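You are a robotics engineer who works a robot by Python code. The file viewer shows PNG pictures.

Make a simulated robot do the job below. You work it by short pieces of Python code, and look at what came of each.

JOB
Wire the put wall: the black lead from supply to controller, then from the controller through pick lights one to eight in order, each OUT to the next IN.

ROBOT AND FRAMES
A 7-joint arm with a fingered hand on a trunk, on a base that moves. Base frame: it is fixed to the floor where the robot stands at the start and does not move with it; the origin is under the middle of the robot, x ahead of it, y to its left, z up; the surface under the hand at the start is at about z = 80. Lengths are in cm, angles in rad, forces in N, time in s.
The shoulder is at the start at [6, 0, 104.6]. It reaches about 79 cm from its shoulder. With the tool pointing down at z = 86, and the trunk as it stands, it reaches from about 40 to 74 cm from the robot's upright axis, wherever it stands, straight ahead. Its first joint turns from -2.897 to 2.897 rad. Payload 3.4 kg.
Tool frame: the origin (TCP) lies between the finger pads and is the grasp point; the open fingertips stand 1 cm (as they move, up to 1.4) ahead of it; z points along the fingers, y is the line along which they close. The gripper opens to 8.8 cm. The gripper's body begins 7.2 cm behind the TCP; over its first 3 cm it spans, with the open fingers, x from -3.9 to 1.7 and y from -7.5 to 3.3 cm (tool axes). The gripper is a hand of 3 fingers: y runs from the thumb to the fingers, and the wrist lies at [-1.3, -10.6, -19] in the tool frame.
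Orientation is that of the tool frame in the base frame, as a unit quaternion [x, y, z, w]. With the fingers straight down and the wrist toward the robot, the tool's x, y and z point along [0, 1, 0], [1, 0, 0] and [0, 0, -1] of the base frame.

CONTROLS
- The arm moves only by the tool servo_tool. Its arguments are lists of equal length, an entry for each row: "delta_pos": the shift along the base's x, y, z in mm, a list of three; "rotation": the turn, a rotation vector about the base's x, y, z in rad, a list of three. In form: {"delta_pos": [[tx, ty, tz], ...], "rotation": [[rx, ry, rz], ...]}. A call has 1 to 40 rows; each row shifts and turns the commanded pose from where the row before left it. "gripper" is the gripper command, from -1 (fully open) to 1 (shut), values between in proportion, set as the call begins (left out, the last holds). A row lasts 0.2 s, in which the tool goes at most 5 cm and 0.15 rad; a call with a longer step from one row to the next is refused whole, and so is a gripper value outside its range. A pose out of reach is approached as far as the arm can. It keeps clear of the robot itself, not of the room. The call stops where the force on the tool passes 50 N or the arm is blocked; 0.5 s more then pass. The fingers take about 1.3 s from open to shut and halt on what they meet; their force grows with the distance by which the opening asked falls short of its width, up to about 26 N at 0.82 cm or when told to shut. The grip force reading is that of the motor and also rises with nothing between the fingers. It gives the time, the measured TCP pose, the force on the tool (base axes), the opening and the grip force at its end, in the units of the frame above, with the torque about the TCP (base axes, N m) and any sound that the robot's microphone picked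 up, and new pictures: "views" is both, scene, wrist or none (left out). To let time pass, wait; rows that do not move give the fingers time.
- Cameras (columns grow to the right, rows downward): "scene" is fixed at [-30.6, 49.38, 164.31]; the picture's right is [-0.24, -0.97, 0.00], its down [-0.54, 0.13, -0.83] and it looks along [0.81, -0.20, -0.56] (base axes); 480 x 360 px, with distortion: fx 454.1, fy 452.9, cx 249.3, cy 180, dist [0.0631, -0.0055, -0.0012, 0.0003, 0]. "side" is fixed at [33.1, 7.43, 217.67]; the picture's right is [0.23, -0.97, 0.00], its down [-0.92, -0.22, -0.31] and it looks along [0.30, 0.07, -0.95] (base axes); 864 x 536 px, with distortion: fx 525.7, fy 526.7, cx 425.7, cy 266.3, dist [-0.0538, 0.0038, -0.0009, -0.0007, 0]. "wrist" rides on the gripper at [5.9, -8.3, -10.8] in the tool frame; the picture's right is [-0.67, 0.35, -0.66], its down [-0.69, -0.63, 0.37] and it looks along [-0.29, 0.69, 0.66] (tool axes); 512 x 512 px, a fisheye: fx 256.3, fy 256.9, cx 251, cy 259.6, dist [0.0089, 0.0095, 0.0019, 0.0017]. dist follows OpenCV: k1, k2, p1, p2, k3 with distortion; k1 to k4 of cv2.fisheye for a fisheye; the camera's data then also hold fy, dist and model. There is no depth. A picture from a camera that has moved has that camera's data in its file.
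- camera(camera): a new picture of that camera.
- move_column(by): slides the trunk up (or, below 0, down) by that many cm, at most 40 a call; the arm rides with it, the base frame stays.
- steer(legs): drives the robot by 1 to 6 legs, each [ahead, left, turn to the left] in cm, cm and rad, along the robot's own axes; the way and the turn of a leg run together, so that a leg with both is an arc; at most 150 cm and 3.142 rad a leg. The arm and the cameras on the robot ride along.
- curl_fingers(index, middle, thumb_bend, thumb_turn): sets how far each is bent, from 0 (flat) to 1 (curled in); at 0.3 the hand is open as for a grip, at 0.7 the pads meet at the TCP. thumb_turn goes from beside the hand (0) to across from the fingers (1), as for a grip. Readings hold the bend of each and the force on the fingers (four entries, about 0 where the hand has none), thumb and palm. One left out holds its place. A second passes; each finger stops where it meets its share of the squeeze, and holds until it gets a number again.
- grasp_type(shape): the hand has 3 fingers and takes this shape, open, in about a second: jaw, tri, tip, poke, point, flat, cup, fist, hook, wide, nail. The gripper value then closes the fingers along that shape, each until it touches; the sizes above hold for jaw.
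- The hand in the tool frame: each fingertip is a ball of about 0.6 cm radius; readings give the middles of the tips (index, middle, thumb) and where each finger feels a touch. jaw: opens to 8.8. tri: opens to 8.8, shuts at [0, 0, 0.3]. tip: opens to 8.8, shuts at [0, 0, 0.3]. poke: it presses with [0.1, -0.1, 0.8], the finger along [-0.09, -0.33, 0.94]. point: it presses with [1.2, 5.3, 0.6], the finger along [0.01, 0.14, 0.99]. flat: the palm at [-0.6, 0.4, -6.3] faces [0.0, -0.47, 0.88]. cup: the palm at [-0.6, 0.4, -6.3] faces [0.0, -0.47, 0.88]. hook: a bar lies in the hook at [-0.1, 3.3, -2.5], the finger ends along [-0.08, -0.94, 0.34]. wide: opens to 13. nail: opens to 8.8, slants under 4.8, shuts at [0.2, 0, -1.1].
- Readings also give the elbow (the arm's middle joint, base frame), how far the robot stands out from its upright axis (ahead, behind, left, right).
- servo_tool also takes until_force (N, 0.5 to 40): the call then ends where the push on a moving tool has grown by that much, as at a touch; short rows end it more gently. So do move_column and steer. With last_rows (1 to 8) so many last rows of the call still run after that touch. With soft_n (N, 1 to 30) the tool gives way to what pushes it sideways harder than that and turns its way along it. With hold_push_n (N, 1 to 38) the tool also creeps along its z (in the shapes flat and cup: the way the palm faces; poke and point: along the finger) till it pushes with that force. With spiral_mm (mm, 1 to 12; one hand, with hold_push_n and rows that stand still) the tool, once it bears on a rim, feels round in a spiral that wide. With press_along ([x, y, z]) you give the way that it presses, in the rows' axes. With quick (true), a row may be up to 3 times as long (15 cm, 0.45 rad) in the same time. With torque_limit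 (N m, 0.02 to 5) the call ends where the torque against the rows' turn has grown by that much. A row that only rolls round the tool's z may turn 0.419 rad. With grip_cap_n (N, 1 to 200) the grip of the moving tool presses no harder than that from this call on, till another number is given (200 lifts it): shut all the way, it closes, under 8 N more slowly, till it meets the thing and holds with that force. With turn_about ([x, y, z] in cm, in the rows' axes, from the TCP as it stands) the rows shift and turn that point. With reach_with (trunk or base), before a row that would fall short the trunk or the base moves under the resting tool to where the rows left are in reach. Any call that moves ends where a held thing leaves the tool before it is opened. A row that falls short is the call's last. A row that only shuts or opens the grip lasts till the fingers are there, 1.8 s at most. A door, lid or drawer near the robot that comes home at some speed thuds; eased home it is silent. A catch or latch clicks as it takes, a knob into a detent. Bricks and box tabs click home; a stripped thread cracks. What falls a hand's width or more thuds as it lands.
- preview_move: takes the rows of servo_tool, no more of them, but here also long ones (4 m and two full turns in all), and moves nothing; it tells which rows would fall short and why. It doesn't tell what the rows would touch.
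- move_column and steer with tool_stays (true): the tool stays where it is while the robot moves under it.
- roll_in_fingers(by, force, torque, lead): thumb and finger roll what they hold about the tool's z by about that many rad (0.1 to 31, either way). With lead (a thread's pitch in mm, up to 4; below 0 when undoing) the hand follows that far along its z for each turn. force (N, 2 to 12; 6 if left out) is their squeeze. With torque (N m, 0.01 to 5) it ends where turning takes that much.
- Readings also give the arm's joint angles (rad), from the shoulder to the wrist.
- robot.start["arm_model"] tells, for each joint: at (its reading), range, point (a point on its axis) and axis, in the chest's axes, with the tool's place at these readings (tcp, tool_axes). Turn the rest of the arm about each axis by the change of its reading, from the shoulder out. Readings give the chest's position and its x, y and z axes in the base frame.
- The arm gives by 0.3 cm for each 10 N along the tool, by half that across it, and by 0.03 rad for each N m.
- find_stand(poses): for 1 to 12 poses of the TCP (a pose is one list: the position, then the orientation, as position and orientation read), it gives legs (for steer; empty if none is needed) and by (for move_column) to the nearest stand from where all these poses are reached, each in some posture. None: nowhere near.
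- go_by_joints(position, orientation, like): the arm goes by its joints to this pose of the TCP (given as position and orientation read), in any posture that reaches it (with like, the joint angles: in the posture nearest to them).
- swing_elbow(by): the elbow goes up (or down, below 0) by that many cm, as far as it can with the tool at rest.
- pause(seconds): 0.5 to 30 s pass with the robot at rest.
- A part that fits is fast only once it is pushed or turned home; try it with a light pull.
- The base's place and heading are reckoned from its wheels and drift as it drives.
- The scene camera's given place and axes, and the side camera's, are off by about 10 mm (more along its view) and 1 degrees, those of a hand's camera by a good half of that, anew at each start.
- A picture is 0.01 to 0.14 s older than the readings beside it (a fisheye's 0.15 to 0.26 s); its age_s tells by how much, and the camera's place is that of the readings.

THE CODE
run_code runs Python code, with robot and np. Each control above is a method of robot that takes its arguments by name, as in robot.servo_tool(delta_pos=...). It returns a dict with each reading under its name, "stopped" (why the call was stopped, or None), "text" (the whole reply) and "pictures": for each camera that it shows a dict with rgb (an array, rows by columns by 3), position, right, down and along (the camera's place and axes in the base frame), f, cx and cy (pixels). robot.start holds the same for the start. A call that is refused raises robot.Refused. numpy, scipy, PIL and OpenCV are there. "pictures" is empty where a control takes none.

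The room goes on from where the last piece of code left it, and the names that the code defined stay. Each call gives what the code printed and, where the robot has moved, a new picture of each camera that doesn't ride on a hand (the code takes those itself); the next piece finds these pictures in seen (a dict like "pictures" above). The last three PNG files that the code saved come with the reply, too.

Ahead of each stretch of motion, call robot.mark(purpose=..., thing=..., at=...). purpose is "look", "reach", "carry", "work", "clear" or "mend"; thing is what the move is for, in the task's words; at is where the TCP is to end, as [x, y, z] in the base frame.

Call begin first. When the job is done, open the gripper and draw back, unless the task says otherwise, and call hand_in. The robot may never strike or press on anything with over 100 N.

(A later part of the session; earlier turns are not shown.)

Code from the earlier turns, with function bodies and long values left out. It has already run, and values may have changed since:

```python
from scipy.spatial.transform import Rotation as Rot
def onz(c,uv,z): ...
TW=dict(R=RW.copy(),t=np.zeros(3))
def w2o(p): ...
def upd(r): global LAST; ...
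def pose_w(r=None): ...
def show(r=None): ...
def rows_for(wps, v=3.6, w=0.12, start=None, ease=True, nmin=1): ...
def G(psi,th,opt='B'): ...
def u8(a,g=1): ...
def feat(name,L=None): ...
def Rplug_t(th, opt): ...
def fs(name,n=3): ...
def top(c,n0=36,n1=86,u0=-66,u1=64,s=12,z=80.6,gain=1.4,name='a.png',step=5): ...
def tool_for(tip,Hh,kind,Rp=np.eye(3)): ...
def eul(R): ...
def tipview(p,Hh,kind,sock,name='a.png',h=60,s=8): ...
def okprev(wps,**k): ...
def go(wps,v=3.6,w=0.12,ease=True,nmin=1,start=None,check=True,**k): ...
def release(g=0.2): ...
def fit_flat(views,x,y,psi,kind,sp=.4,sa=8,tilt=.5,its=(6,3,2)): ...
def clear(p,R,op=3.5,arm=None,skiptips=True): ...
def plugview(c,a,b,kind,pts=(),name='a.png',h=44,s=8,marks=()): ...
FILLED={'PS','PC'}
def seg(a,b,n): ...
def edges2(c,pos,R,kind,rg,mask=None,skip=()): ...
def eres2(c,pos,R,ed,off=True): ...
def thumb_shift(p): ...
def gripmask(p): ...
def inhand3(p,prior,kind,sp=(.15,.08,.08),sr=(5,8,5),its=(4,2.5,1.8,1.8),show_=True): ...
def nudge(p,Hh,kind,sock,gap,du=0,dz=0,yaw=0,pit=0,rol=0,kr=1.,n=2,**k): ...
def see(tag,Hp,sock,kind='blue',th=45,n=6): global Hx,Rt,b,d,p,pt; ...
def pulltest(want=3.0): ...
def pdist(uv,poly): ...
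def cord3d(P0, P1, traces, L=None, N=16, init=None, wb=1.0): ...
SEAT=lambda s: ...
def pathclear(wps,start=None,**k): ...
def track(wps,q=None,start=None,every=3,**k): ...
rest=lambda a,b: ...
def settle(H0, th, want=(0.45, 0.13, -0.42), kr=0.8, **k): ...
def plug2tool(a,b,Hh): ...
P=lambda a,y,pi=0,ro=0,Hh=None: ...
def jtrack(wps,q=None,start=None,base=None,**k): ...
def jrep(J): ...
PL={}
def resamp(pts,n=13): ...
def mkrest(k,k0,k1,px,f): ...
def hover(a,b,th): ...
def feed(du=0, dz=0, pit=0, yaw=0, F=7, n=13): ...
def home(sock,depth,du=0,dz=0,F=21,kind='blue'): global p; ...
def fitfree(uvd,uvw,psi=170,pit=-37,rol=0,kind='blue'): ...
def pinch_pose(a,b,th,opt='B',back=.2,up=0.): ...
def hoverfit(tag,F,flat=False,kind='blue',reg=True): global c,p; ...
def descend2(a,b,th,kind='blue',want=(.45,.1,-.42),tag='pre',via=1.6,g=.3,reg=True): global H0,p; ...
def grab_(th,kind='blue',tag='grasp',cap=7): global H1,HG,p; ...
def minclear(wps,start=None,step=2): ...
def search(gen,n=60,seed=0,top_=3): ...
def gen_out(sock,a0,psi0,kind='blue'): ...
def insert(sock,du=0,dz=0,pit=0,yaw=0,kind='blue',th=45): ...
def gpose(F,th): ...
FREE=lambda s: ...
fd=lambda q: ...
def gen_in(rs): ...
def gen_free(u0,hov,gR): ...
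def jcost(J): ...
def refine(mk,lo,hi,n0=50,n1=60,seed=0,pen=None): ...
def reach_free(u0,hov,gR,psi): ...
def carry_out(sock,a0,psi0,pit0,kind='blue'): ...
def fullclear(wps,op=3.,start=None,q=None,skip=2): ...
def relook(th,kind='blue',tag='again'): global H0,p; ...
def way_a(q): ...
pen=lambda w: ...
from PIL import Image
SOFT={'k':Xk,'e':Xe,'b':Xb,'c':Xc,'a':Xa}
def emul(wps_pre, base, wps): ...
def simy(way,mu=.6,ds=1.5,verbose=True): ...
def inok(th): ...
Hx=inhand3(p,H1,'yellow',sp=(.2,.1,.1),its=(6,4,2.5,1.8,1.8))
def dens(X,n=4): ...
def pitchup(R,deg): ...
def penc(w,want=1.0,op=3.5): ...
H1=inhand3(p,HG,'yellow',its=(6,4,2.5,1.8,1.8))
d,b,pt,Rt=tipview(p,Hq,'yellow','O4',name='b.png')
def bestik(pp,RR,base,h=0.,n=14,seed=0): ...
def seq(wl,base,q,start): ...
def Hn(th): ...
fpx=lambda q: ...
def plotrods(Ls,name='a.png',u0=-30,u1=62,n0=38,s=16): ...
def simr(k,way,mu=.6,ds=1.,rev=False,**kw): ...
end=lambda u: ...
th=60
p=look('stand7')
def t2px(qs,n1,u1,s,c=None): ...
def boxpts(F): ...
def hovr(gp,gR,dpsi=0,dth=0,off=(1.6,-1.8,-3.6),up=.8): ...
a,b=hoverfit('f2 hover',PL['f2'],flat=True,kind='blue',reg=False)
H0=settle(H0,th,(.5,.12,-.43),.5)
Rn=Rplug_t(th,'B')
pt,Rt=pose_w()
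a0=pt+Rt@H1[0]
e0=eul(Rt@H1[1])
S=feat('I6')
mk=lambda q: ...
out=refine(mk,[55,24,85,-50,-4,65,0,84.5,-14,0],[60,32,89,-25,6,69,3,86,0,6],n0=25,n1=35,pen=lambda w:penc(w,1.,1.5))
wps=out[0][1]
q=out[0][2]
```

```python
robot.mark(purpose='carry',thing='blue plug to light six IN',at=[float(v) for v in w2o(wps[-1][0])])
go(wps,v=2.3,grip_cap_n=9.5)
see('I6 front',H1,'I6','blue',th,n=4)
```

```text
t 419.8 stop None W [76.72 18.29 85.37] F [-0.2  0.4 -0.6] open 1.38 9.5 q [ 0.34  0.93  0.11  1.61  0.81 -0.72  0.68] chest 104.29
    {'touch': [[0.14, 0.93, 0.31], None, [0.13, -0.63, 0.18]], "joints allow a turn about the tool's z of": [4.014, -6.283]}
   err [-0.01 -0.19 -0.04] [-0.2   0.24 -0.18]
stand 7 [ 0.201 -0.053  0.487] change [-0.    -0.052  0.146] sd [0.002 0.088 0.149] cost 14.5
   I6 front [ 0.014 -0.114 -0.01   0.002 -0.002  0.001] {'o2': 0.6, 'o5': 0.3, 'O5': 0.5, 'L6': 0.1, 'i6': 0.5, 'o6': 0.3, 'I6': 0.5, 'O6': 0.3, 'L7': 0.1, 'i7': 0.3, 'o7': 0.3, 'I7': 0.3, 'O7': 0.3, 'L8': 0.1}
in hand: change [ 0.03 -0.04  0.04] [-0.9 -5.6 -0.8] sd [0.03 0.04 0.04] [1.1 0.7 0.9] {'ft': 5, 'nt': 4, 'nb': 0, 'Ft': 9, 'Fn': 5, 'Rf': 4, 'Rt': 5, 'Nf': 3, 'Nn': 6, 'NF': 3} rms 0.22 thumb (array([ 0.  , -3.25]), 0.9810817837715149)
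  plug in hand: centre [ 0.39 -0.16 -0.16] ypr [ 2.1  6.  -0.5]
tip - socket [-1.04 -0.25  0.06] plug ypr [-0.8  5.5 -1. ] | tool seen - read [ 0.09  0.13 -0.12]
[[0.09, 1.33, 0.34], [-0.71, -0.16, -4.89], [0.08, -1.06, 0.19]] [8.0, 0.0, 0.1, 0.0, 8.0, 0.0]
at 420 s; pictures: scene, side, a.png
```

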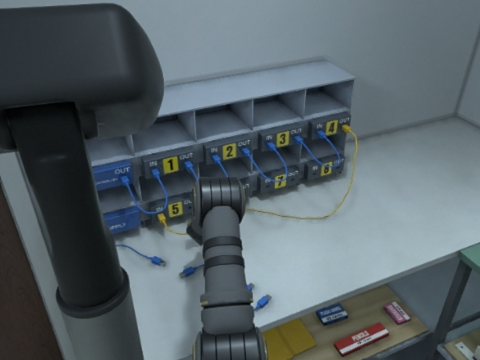

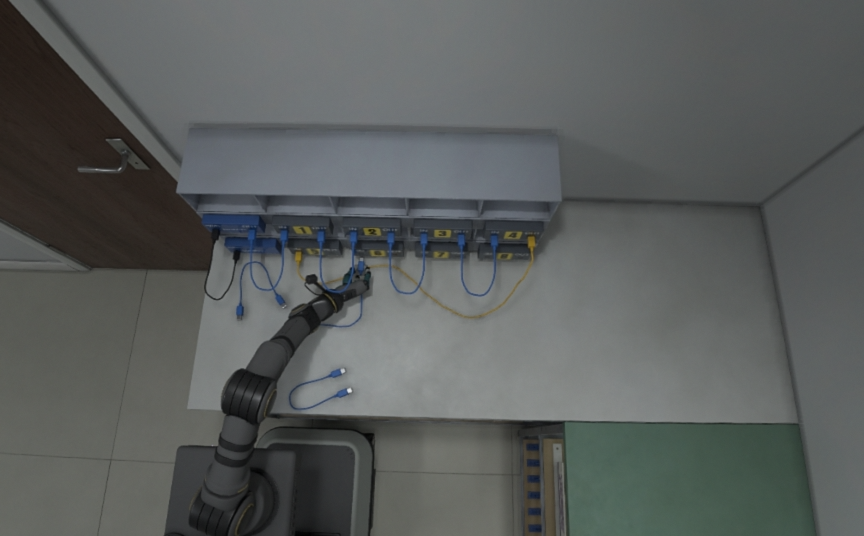

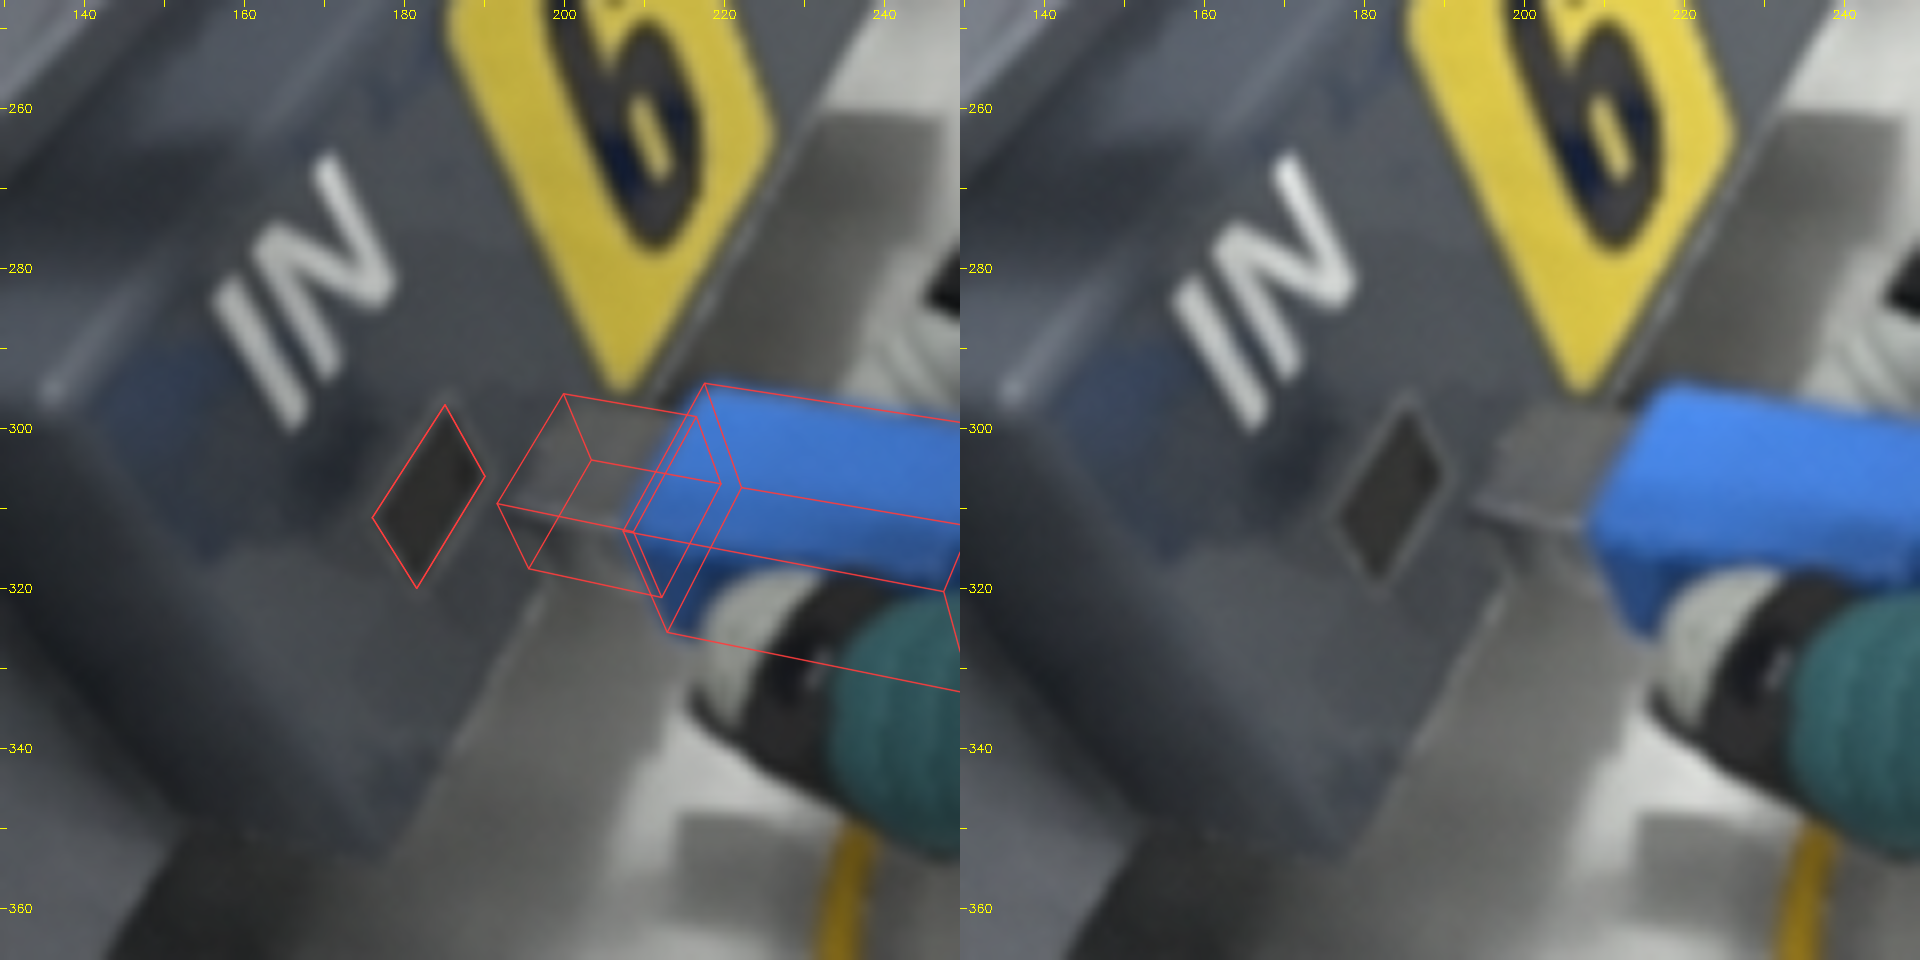

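```python
Hp=Hx
nudge(p,Hx,'blue','I6',.3,du=-.05,dz=-.06,yaw=-1.6,pit=1.,n=3,kr=.9,grip_cap_n=12)
see('I6 near',Hx,'I6','blue',th)
_=tipview(p,Hp,'blue','I6',name=None); print(clear(*pose_w(),1.5))
```

```text
nudge [0.74 0.24 0.09] [ 1.   4.  -0.6]
t 421.5 stop None W [77.65 18.56 85.51] F [-0.1 -0.4 -0.4] open 1.21 11.8 q [ 0.31  0.92  0.1   1.55  0.98 -0.65  0.5 ] chest 104.29
    {'touch': [[0.19, 0.91, 0.31], None, [0.23, -0.67, 0.16]], "joints allow a turn about the tool's z of": [4.189, -6.283]}
stand 7 [ 0.201 -0.095  0.553] change [-0.    -0.042  0.066] sd [0.002 0.076 0.124] cost 25.7
   I6 near [ 0.044 -0.113 -0.128  0.001 -0.003  0.001] {'o2': 0.7, 'o5': 0.3, 'O5': 0.4, 'L6': 0.3, 'i6': 0.4, 'o6': 0.3, 'O6': 0.5, 'L7': 0.1, 'i7': 0.2, 'o7': 0.2, 'I7': 0.5, 'L8': 0.1}
in hand: change [ 0.07 -0.03  0.08] [ 2.6 -0.7 -3.5] sd [0.03 0.04 0.05] [1.2 0.8 1.1] {'ft': 5, 'nt': 4, 'nb': 0, 'Ft': 9, 'Fn': 4, 'Rf': 4, 'Rt': 5, 'Nf': 0, 'Nn': 5, 'NF': 4} rms 0.25 thumb (array([-1.5, -5. ]), 0.98093181848526)
  plug in hand: centre [ 0.43 -0.14 -0.11] ypr [-1.5  6.7  2.5]
tip - socket [-0.27 -0.18  0.06] plug ypr [-5.   2.2  2.6] | tool seen - read [-0.11  0.03 -0.13]
[[0.17, 1.2, 0.37], [-0.71, -0.16, -4.89], [0.16, -1.14, 0.25]] [10.3, 0.0, 0.0, 0.1, 10.4, 0.1]
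tip - socket [-0.3  -0.04 -0.01] plug ypr [-1.4  1.6 -0.1] | tool seen - read [-0.11  0.03 -0.13]
{'hard': (2.0, 11, '6'), 'b': (0.0, 22)}
at 422 s; pictures: scene, side, a.png
```

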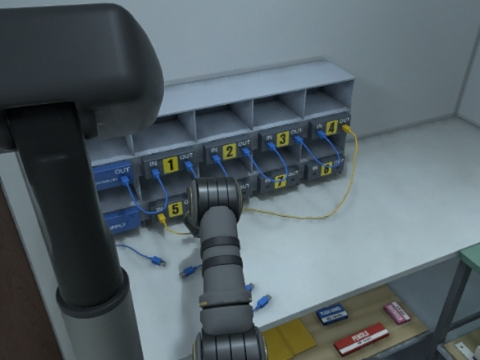

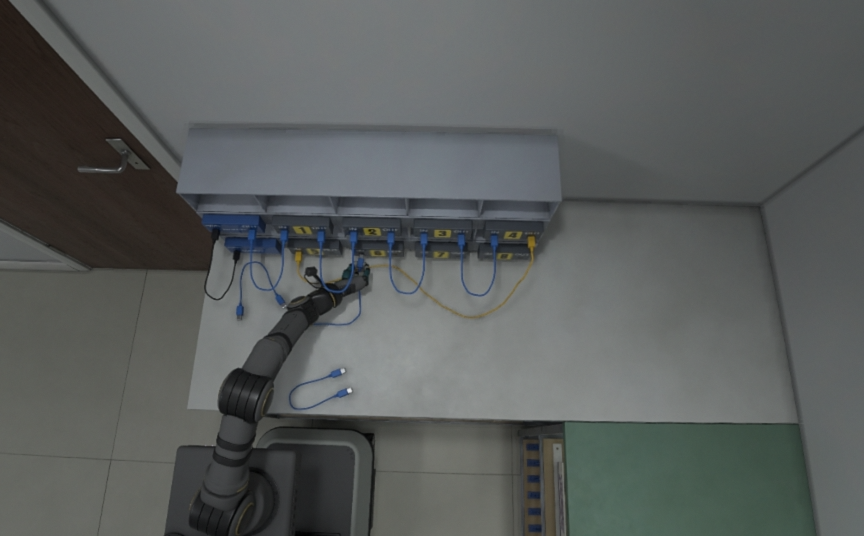

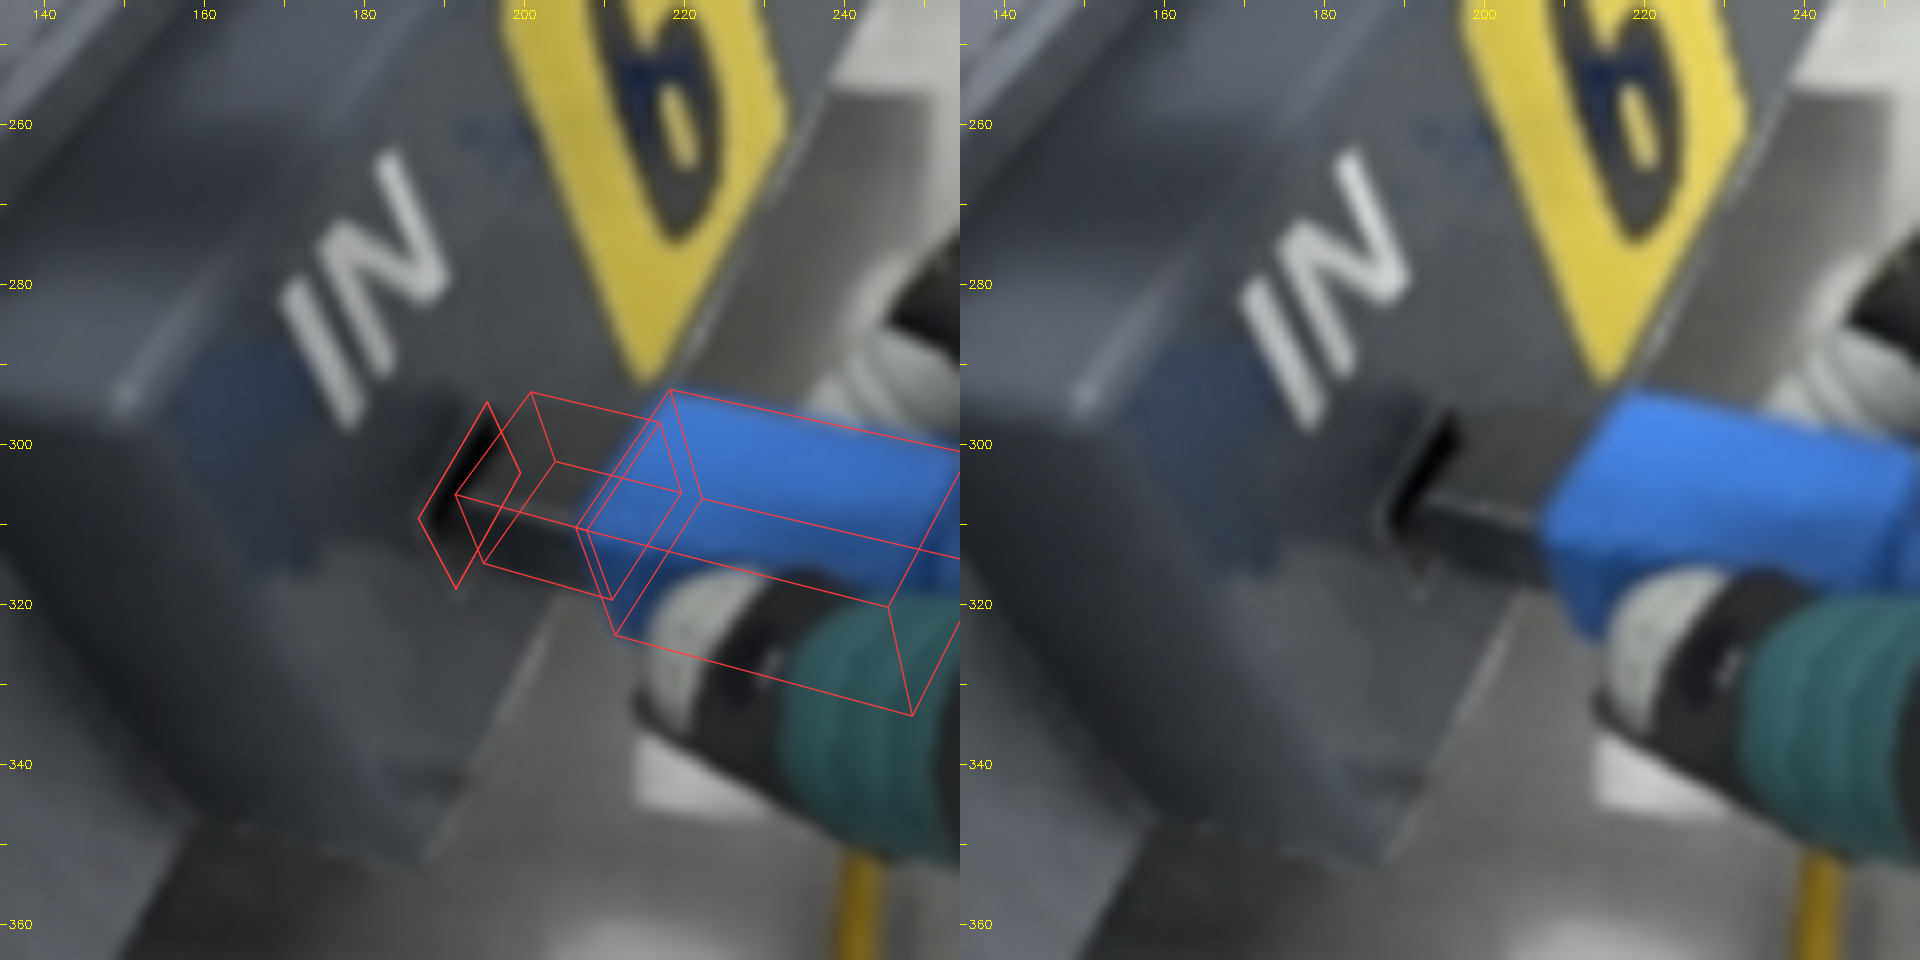

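```python
see('I6 near2',Hx,'I6','blue',th)
e=eul(b)
if abs(d[1]+.06)<.2 and abs(d[2]+.06)<.2 and abs(e[0])<7.5:
    robot.mark(purpose='work',thing='blue plug into light six IN',at=[float(v) for v in w2o(pose_w()[0]+[1.5,0,0])])
    ok=insert('I6',du=-.06-d[1],dz=-.05-d[2],pit=-.5*e[1],yaw=(-3.2-e[0]),kind='blue',th=th); print(ok,FILLED)
```

```text
stand 7 [ 0.201 -0.116  0.585] change [-0.    -0.021  0.032] sd [0.001 0.068 0.108] cost 37.2
   I6 near2 [ 0.035 -0.084 -0.132  0.001 -0.003  0.   ] {'o2': 0.7, 'o5': 0.3, 'O5': 0.4, 'L6': 0.3, 'i6': 0.4, 'o6': 0.3, 'O6': 0.6, 'L7': 0.1, 'i7': 0.2, 'o7': 0.2, 'I7': 0.5, 'O7': 0.3, 'L8': 0.2}
in hand: change [ 0.08 -0.03  0.08] [1.9 0.2 0.7] sd [0.03 0.04 0.05] [1.1 0.7 1. ] {'ft': 5, 'nt': 4, 'nb': 0, 'Ft': 9, 'Fn': 4, 'Rf': 4, 'Rt': 5, 'Nf': 0, 'Nn': 5, 'NF': 4} rms 0.24 thumb (array([-1.5, -5. ]), 0.9803925156593323)
  plug in hand: centre [ 0.43 -0.16 -0.12] ypr [-0.7  6.5  4.3]
tip - socket [-0.26 -0.17  0.05] plug ypr [-4.3  2.1  4.4] | tool seen - read [-0.12  0.05 -0.13]
[[0.17, 1.2, 0.37], [-0.71, -0.16, -4.89], [0.16, -1.14, 0.25]] [10.3, 0.0, 0.0, 0.1, 10.4, 0.1]
t 425.0 stop stopped in row 14: the force on the tool changed by as much as was asked; the commanded pose now lies on the row's line, as far along as the tool got W [78.62 18.34 85.49] F [-2.8  0.1  0.3] open 1.24 11.5 q [ 0.3   0.94  0.09  1.49  1.03 -0.61  0.43] chest 104.29
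    {'touch': [[0.11, 0.86, 0.27], None, [0.07, -0.69, 0.19]], "joints allow a turn about the tool's z of": [4.189, -6.283], 'stopped in row 14': "the force on the tool changed by as much as was asked; the commanded pose now lies on the row's line, as far along as the tool got"}
stand 7 [ 0.2   -0.144  0.59 ] change [-0.    -0.027  0.005] sd [0.001 0.062 0.098] cost 43.4
   I6 fed [ 0.066  0.057 -0.034  0.002 -0.003  0.002] {'o5': 0.2, 'O5': 0.7, 'L6': 0.2, 'i6': 0.5, 'o6': 0.3, 'O6': 0.4, 'L7': 0.3, 'i7': 0.4, 'I7': 0.4}
in hand: change [-0.   -0.02  0.06] [-8.1 -0.5  2.9] sd [0.03 0.04 0.04] [1.2 0.9 1.1] {'ft': 5, 'nt': 4, 'nb': 0, 'Ft': 9, 'Fn': 5, 'Rf': 4, 'Rt': 5, 'Nf': 4, 'Nn': 0, 'NF': 0} rms 0.19 thumb (array([ 0. , -3.5]), 0.9787250757217407)
  plug in hand: centre [ 0.35 -0.14 -0.14] ypr [ 2.2  7.1 -4.2]
tip - socket [ 0.72 -0.02  0.02] plug ypr [-0.3  1.6 -3.6] | tool seen - read [-0.02  0.11 -0.09]
[[0.17, 1.2, 0.37], [-0.71, -0.16, -4.89], [0.04, -1.09, 0.23]] [11.6, 0.0, 0.0, 0.0, 10.9, 0.1]
t 428.1 stop stopped in row 12: the force on the tool changed by as much as was asked; the commanded pose now lies on the row's line, as far along as the tool got W [79.37 18.5  85.46] F [-7.8  0.4  1.5] open 1.2 25.7 q [ 0.3   0.97  0.09  1.44  1.08 -0.6   0.38] chest 104.4
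    {'touch': [[0.12, 0.98, 0.29], None, [-0.2, -0.69, 0.18]], "joints allow a turn about the tool's z of": [2.094, -3.491], 'heard': 'snap', 'stopped in row 12': "the force on the tool changed by as much as was asked; the commanded pose now lies on the row's line, as far along as the tool got"}
t 429.3 stop None W [79.17 18.43 85.42] F [ 5.4 -1.   1.2] open 1.2 25.4 q [ 0.3   0.96  0.09  1.47  1.05 -0.6   0.4 ] chest 104.32
    {'mean force': [4.41, -0.58, 0.59], 'touch': [[0.07, 1.01, 0.34], None, [0.02, -0.62, 0.31]], "joints allow a turn about the tool's z of": [4.189, -6.283]}
PULL 0.67 [ 4.2 -1.4  0.6] None
stand 7 [ 0.2   -0.164  0.601] change [-0.    -0.02   0.011] sd [0.001 0.057 0.09 ] cost 50.7
   I6 home [ 0.069 -0.038  0.013 -0.    -0.004  0.001] {'o5': 0.2, 'O5': 0.5, 'L6': 0.3, 'i6': 0.2, 'o6': 0.2, 'O6': 0.7, 'L7': 0.2, 'i7': 0.6, 'I7': 0.4}
True {'O1', 'I2', 'O2', 'I5', 'O4', 'OC', 'PC', 'O3', 'PS', 'I1', 'I3', 'I6', 'I4'}
at 429 s; pictures: scene, side, b.png, a.png
```

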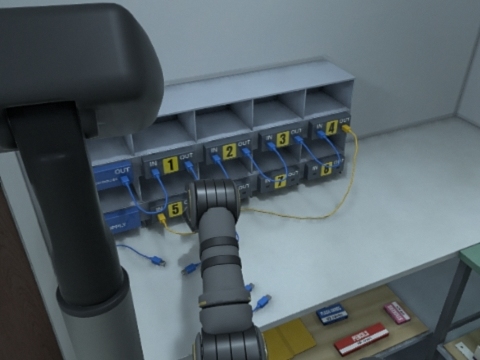

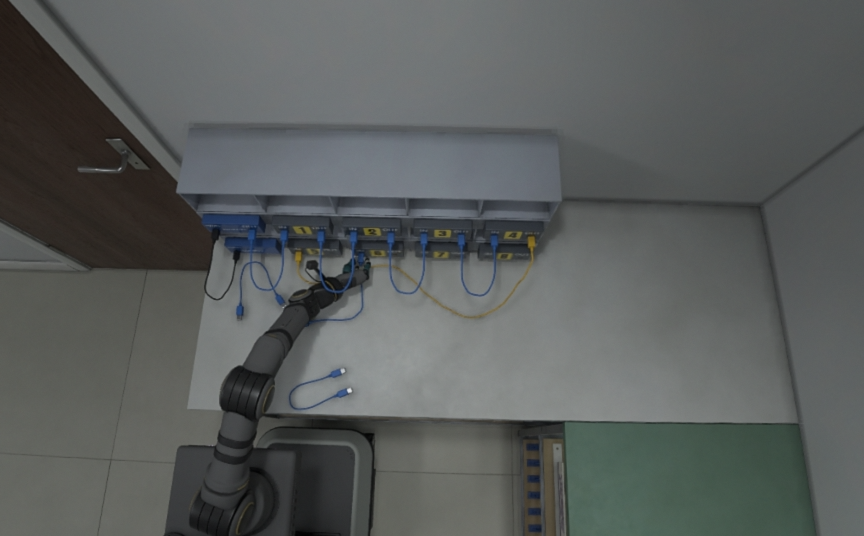

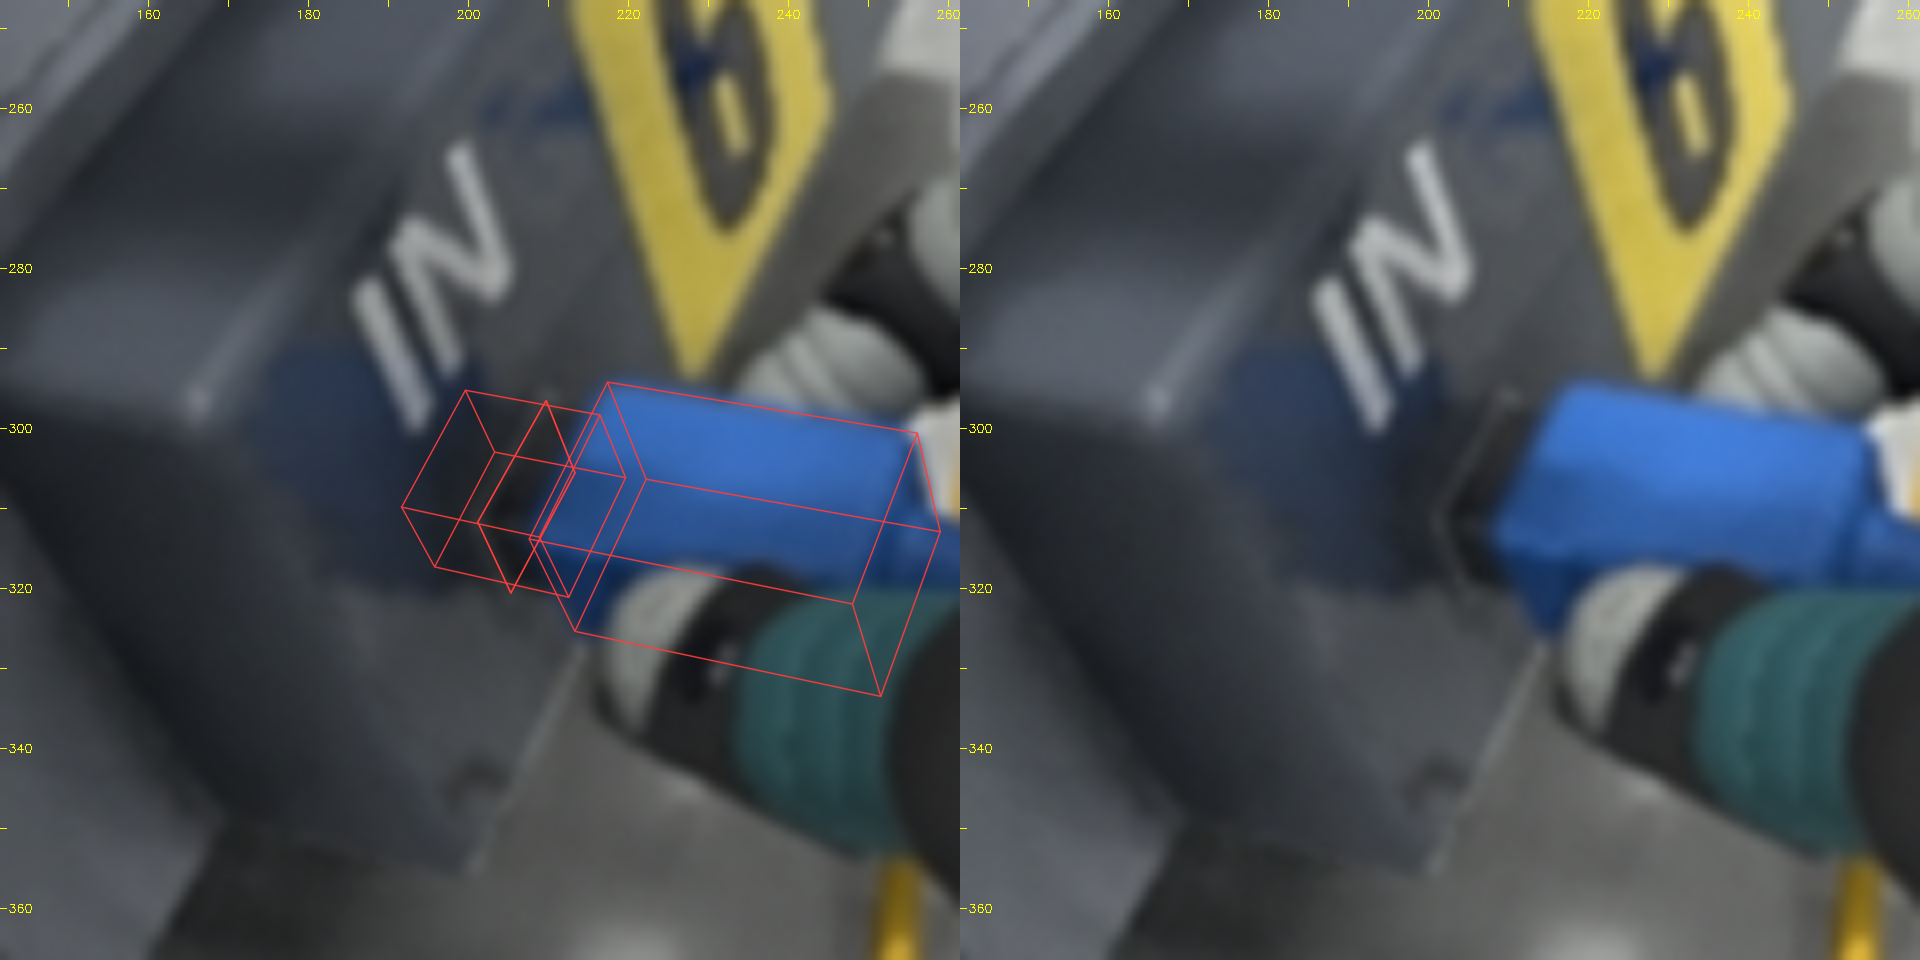

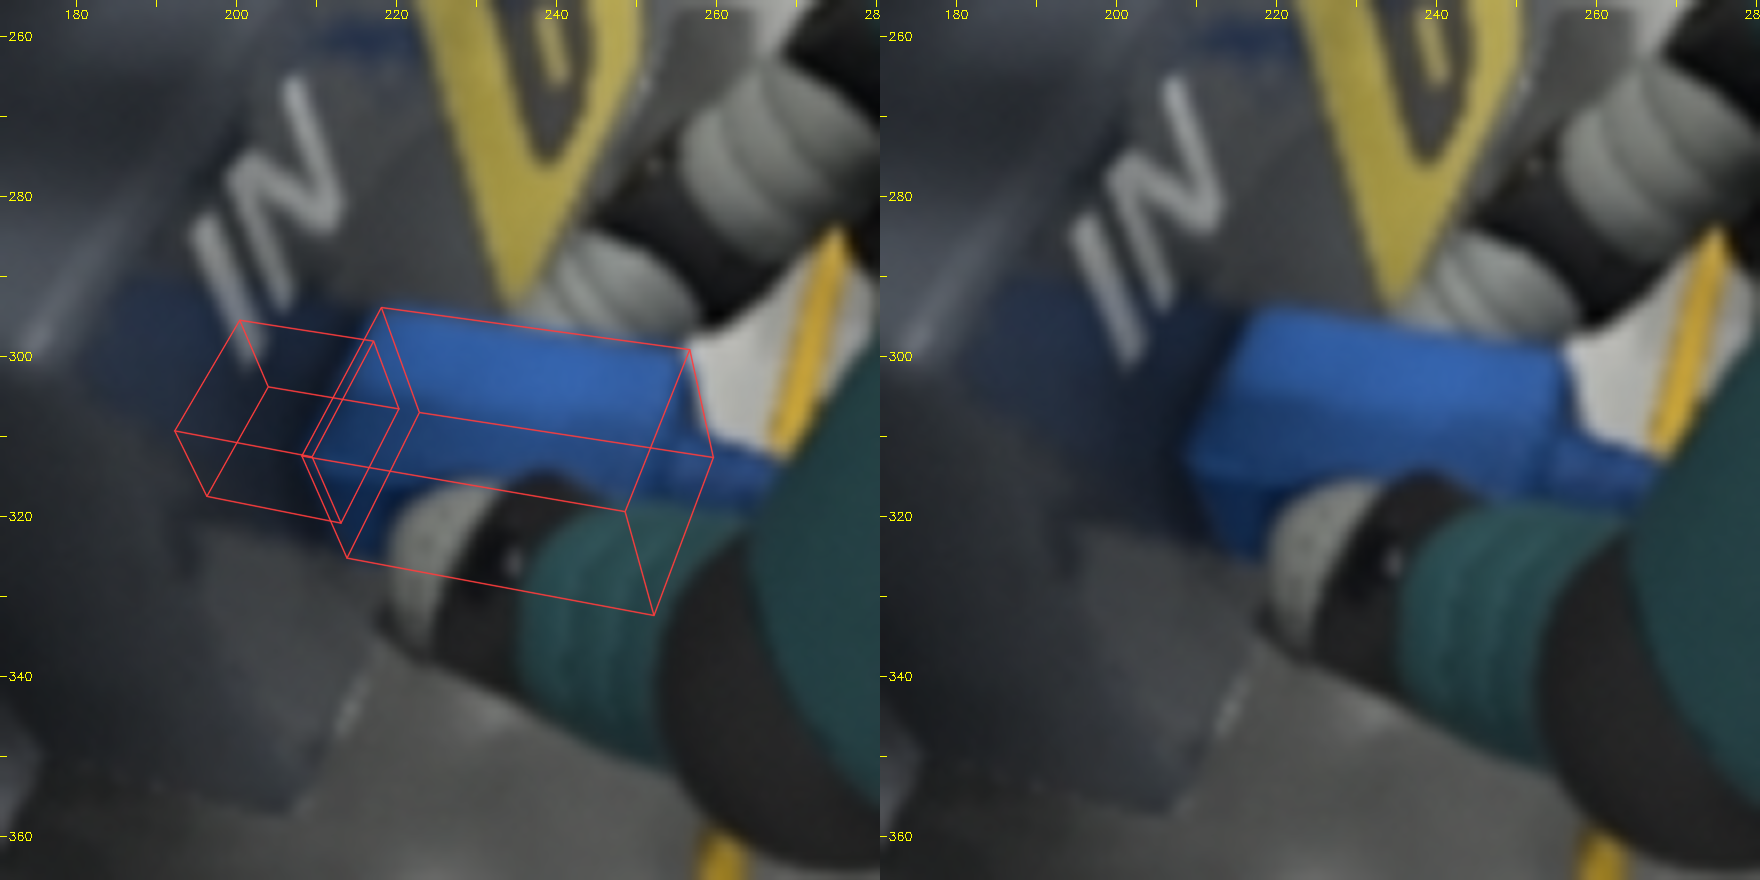

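```python
cs=fs('side',6); csc=fs('scene',8)
X=onz(csc,np.array([[189.,269.]]),80.7)[0]; print(X)
a,b,eds,x,sd,rms=fit_flat([(csc,None)],X[0],X[1],115,'blue',sp=.8,sa=15,its=(4,3,2,1.5)); print(a.round(2),eul(b).round(1),sd.round(2),rms); plugview(csc,a,b,'blue',eds[0][1],'c.png',h=22,s=14)
Ff=(a,b)
_=top(cs,44,86,0,56,s=22); Image.fromarray(u8(p['flt'],1.4)).resize((1024,1024)).save('b.png')
```

```text
[61.615 33.641 80.7  ]
[61.82 33.24 80.68] [107.7   0.   -0. ] [0.07 0.06 0.06 0.5  0.5  3.28] 0.7023793499842551
at 429 s; pictures: c.png, a.png, b.png
```

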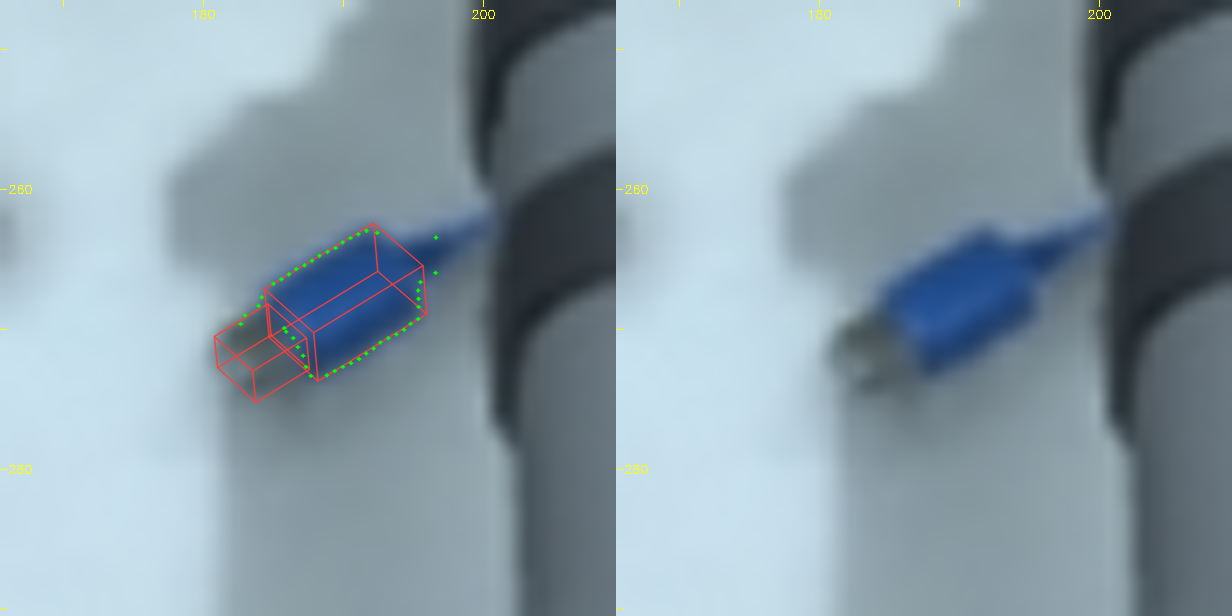

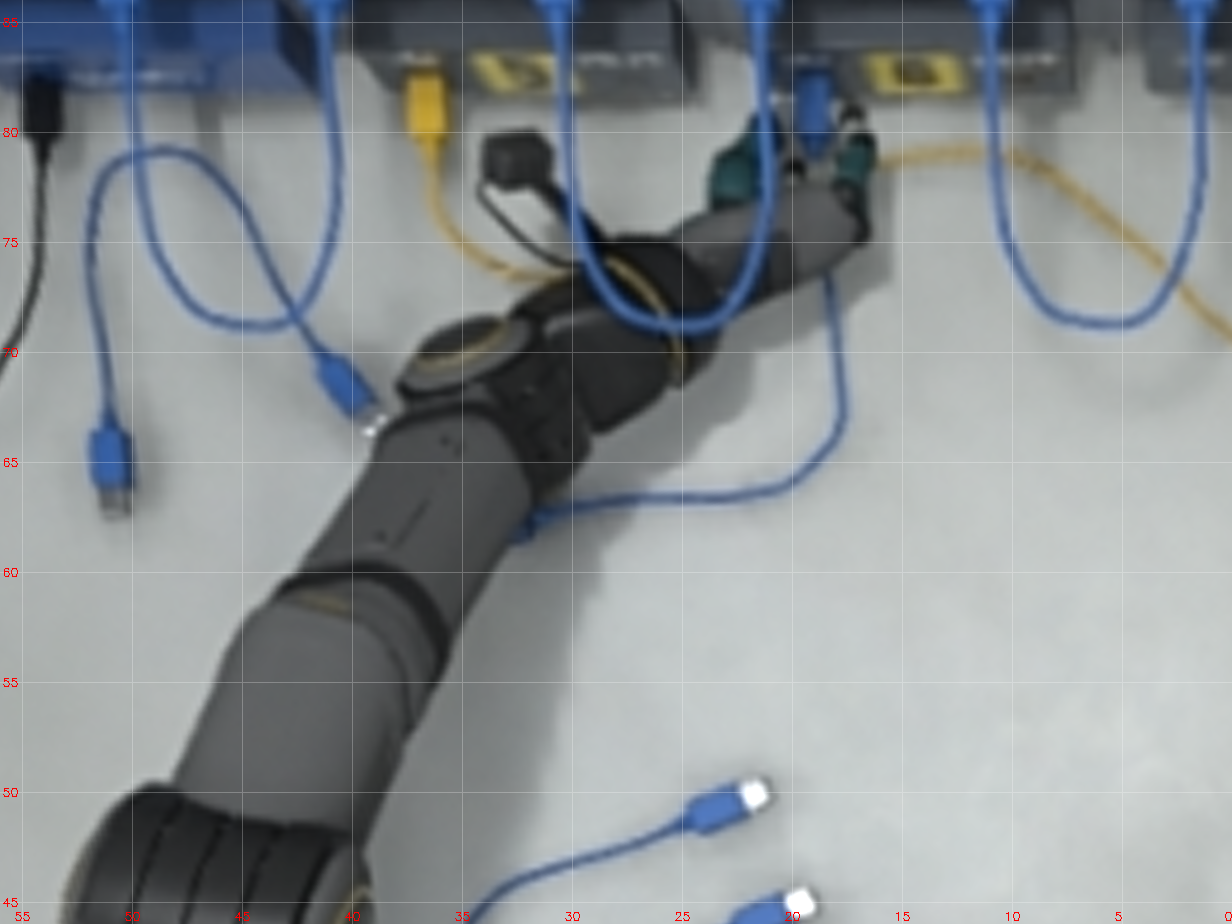

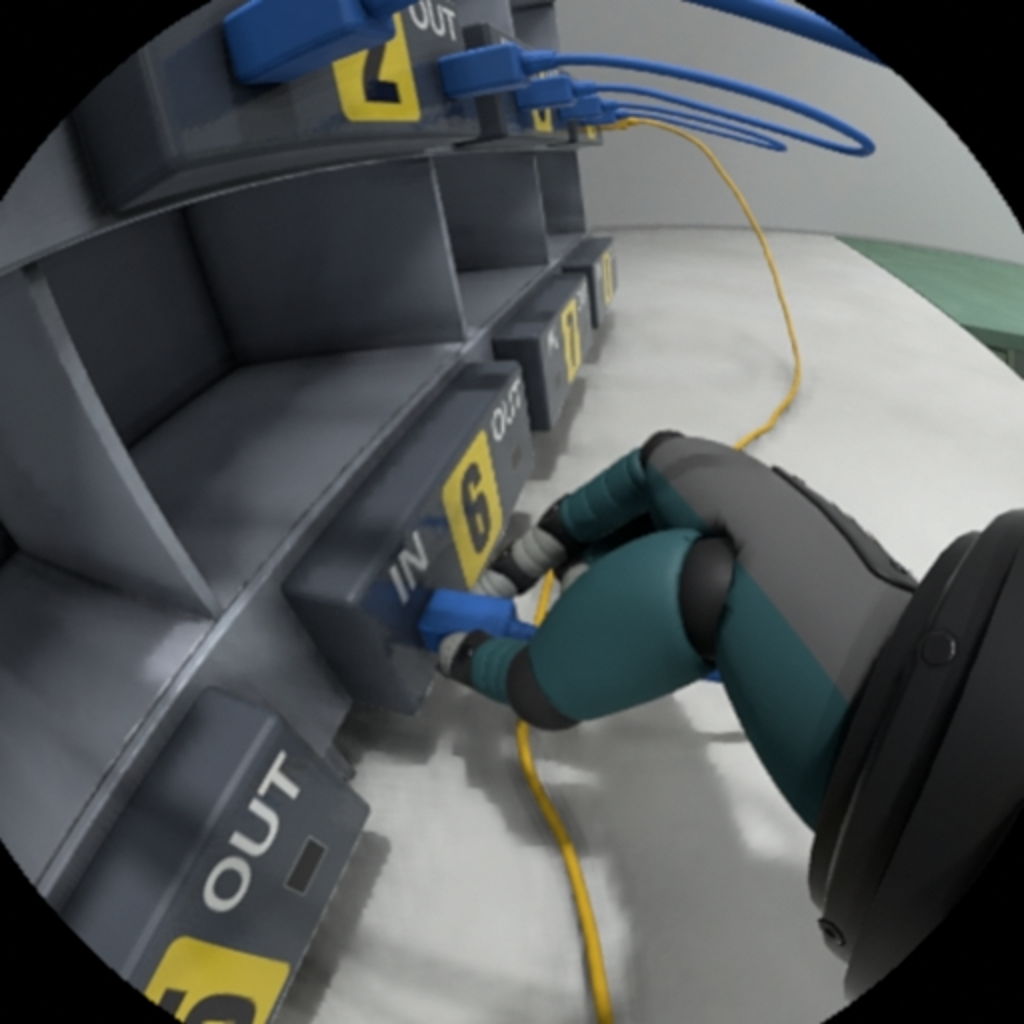

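```python
rd,o=simr('f',[(a0+[.4,-1.6,3.8],e0[0]+8),(q[:3],q[3]),([q[5],S[1]+q[6],q[7]],q[8])]+end(18.3),.33); print(rd.free(),rd.nd.round(1).tolist())
SOFT['f']=dens(rd.nd[:-1],3)
def go(wps,v=3.6,w=0.12,ease=True,nmin=1,start=None,check=True,soft_end=False,**k):
    dp,dr,PP,RR=rows_for(wps,v,w,start,ease,nmin)
    if check:
        i=np.unique(np.linspace(0,len(dp),41).round().astype(int))
        r=robot.preview_move(delta_pos=(np.diff(PP[i],axis=0)@TW['R'].T*10).tolist(),rotation=((RR[i][1:]*RR[i][:-1].inv()).as_rotvec()@TW['R'].T).tolist())
        if not r['text'].startswith('every row is in reach'): raise RuntimeError('not moved: '+r['text'])
    if soft_end:  # spread the last row over two, so that the hand stands when the picture is taken
        l,m=np.array(dp[-1]),np.array(dr[-1]); dp=dp[:-1]+[(l*.8).tolist(),(l*.2).tolist()]; dr=dr[:-1]+[(m*.8).tolist(),(m*.2).tolist()]
    for i in range(0,len(dp),40):
        r=upd(robot.servo_tool(delta_pos=dp[i:i+40],rotation=dr[i:i+40],**k))
        if r['stopped']: break
    show(); p_,R_=pose_w()
    print('   err',(p_-PP[-1]).round(2),np.degrees((Rot.from_matrix(R_)*RR[-1].inv()).as_rotvec()).round(2))
    if r['stopped'] and 'until_force' not in k: raise RuntimeError('stopped: '+r['stopped'])
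    return r
p0,R0=pose_w(); th=62; gp,gR=gpose(Ff,th); hov=hovr(gp,gR,-6,0,(1.5,-1.8,-3.4),.7)
mk=lambda q:[(p0+[-2.6,.1,.8],pitchup(R0,9)),(p0+[-8,q[0],q[1]],Rot.from_euler('z',q[2],degrees=True).as_matrix()@pitchup(R0,q[3])),([q[4],q[5],q[6]],G(q[7],q[8])),hov,(gp,gR)]
out=refine(mk,[0,1.2,0,8,62,21,85.5,40,52],[3,2.6,25,18,68,28,90,75,72],n0=30,n1=45,pen=lambda w:penc(w[:-1],1.))
wps=out[0][1]; print(fullclear(wps,3.5),okprev(wps))
```

```text
(array([62.107, 32.54 , 80.672]), array([106.47 ,  -0.106,  -0.226])) [[77.0, 18.3, 85.3], [74.9, 18.2, 85.0], [72.9, 17.9, 84.5], [71.0, 17.5, 83.9], [69.0, 17.3, 83.2], [67.1, 17.4, 82.5], [65.3, 18.4, 81.9], [64.2, 20.0, 81.5], [63.8, 22.0, 81.2], [63.7, 24.1, 81.1], [63.7, 26.2, 80.9], [63.4, 28.2, 80.8], [62.8, 30.2, 80.7], [62.1, 32.5, 80.7]]
5.46 [ 3.  2.  8. 15. 66. 23. 87. 40. 72.]
n 21 len 4.18 vmax 0.23 lim 0.45 err 0.01 q [ 0.57  1.18 -0.05  1.29 -1.93 -1.43  1.92] elbow z min 7.0
    {'hard': 1.9, 'b': -0.2, 'f': 0.7}
5.48 [ 3.  2.  7. 13. 67. 26. 88. 40. 69.]
n 21 len 4.26 vmax 0.22 lim 0.45 err 0.01 q [ 0.62  1.18  0.01  1.29 -1.99 -1.4   1.93] elbow z min 7.0
    {'hard': 1.9, 'b': -0.2, 'f': 0.7}
21 rows: every row is in reach
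fingertips at the last pose, as now bent (base frame): [[54.8, 46.0, 81.1], [56.0, 41.0, 82.8], [53.0, 44.8, 81.0]]
{'hard': ((0.7, 6, 't'), 21), 'b': ((-0.2, 22), 2), 'f': ((0.4, 6), 21)} True
at 429 s; pictures: scene, side
```

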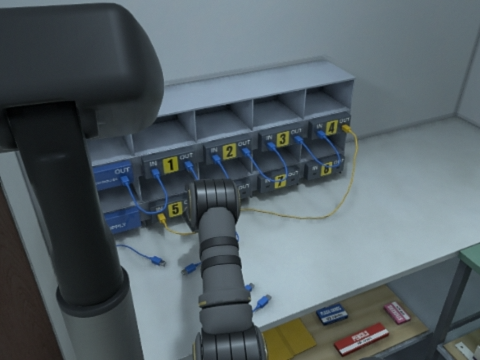

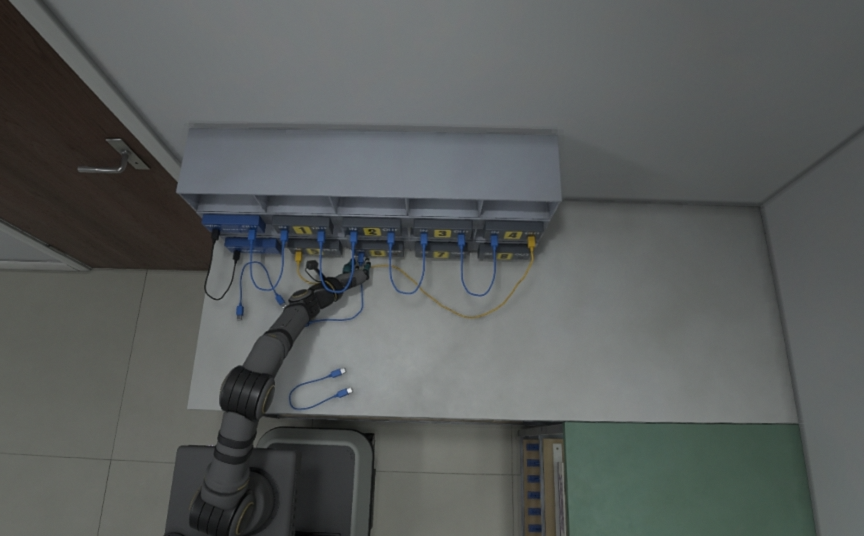

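```python
robot.mark(purpose='clear',thing='blue plug in light six IN',at=[float(v) for v in w2o(wps[1][0])])
release(0.2)
robot.mark(purpose='reach',thing='free plug of the lead in light six IN',at=[float(v) for v in w2o(gp)])
go(wps[:-1],gripper=0.1,soft_end=True)
a,b=hoverfit('f1 hover',Ff,flat=True,kind='blue')
```

```text
t 431.9 stop None W [79.16 18.46 85.5 ] F [-0.5  0.6  0.3] open 3.56 0.0 q [ 0.3   0.96  0.09  1.46  1.06 -0.6   0.39] chest 104.45
    {'mean force': [0.69, -0.19, 0.28], "joints allow a turn about the tool's z of": [4.363, -6.283]}
t 436.4 stop None W [60.64 30.22 84.62] F [ 0.5 -0.7  0.4] open 3.94 0.1 q [ 0.62  1.04 -0.09  1.44 -1.88 -1.44  1.91] chest 104.45
    {"joints allow a turn about the tool's z of": [1.047, -1.047]}
   err [-0.11 -0.   -0.1 ] [ 0.51  0.11 -0.04]
stand 7 [ 0.2   -0.154  0.635] change [-0.     0.01   0.034] sd [0.001 0.063 0.093] cost 51.5
   f1 hover [-0.149  0.046  0.005  0.003 -0.    -0.001] {'i1': 0.3, 'L5': 0.2, 'i5': 0.4, 'o5': 0.1, 'O5': 0.2, 'i6': 0.4, 'pC': 0.3, 'oC': 0.4, 'pS': 0.4}
[61.99 33.17 80.66] [106.2  -0.1  -0. ] [-0.12 -0.14 -0.02 -0.    0.07 -1.47] [0.04 0.04 0.05 0.49 0.49 1.  ] 0.36 43
at 436 s; pictures: scene, side, a.png
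```

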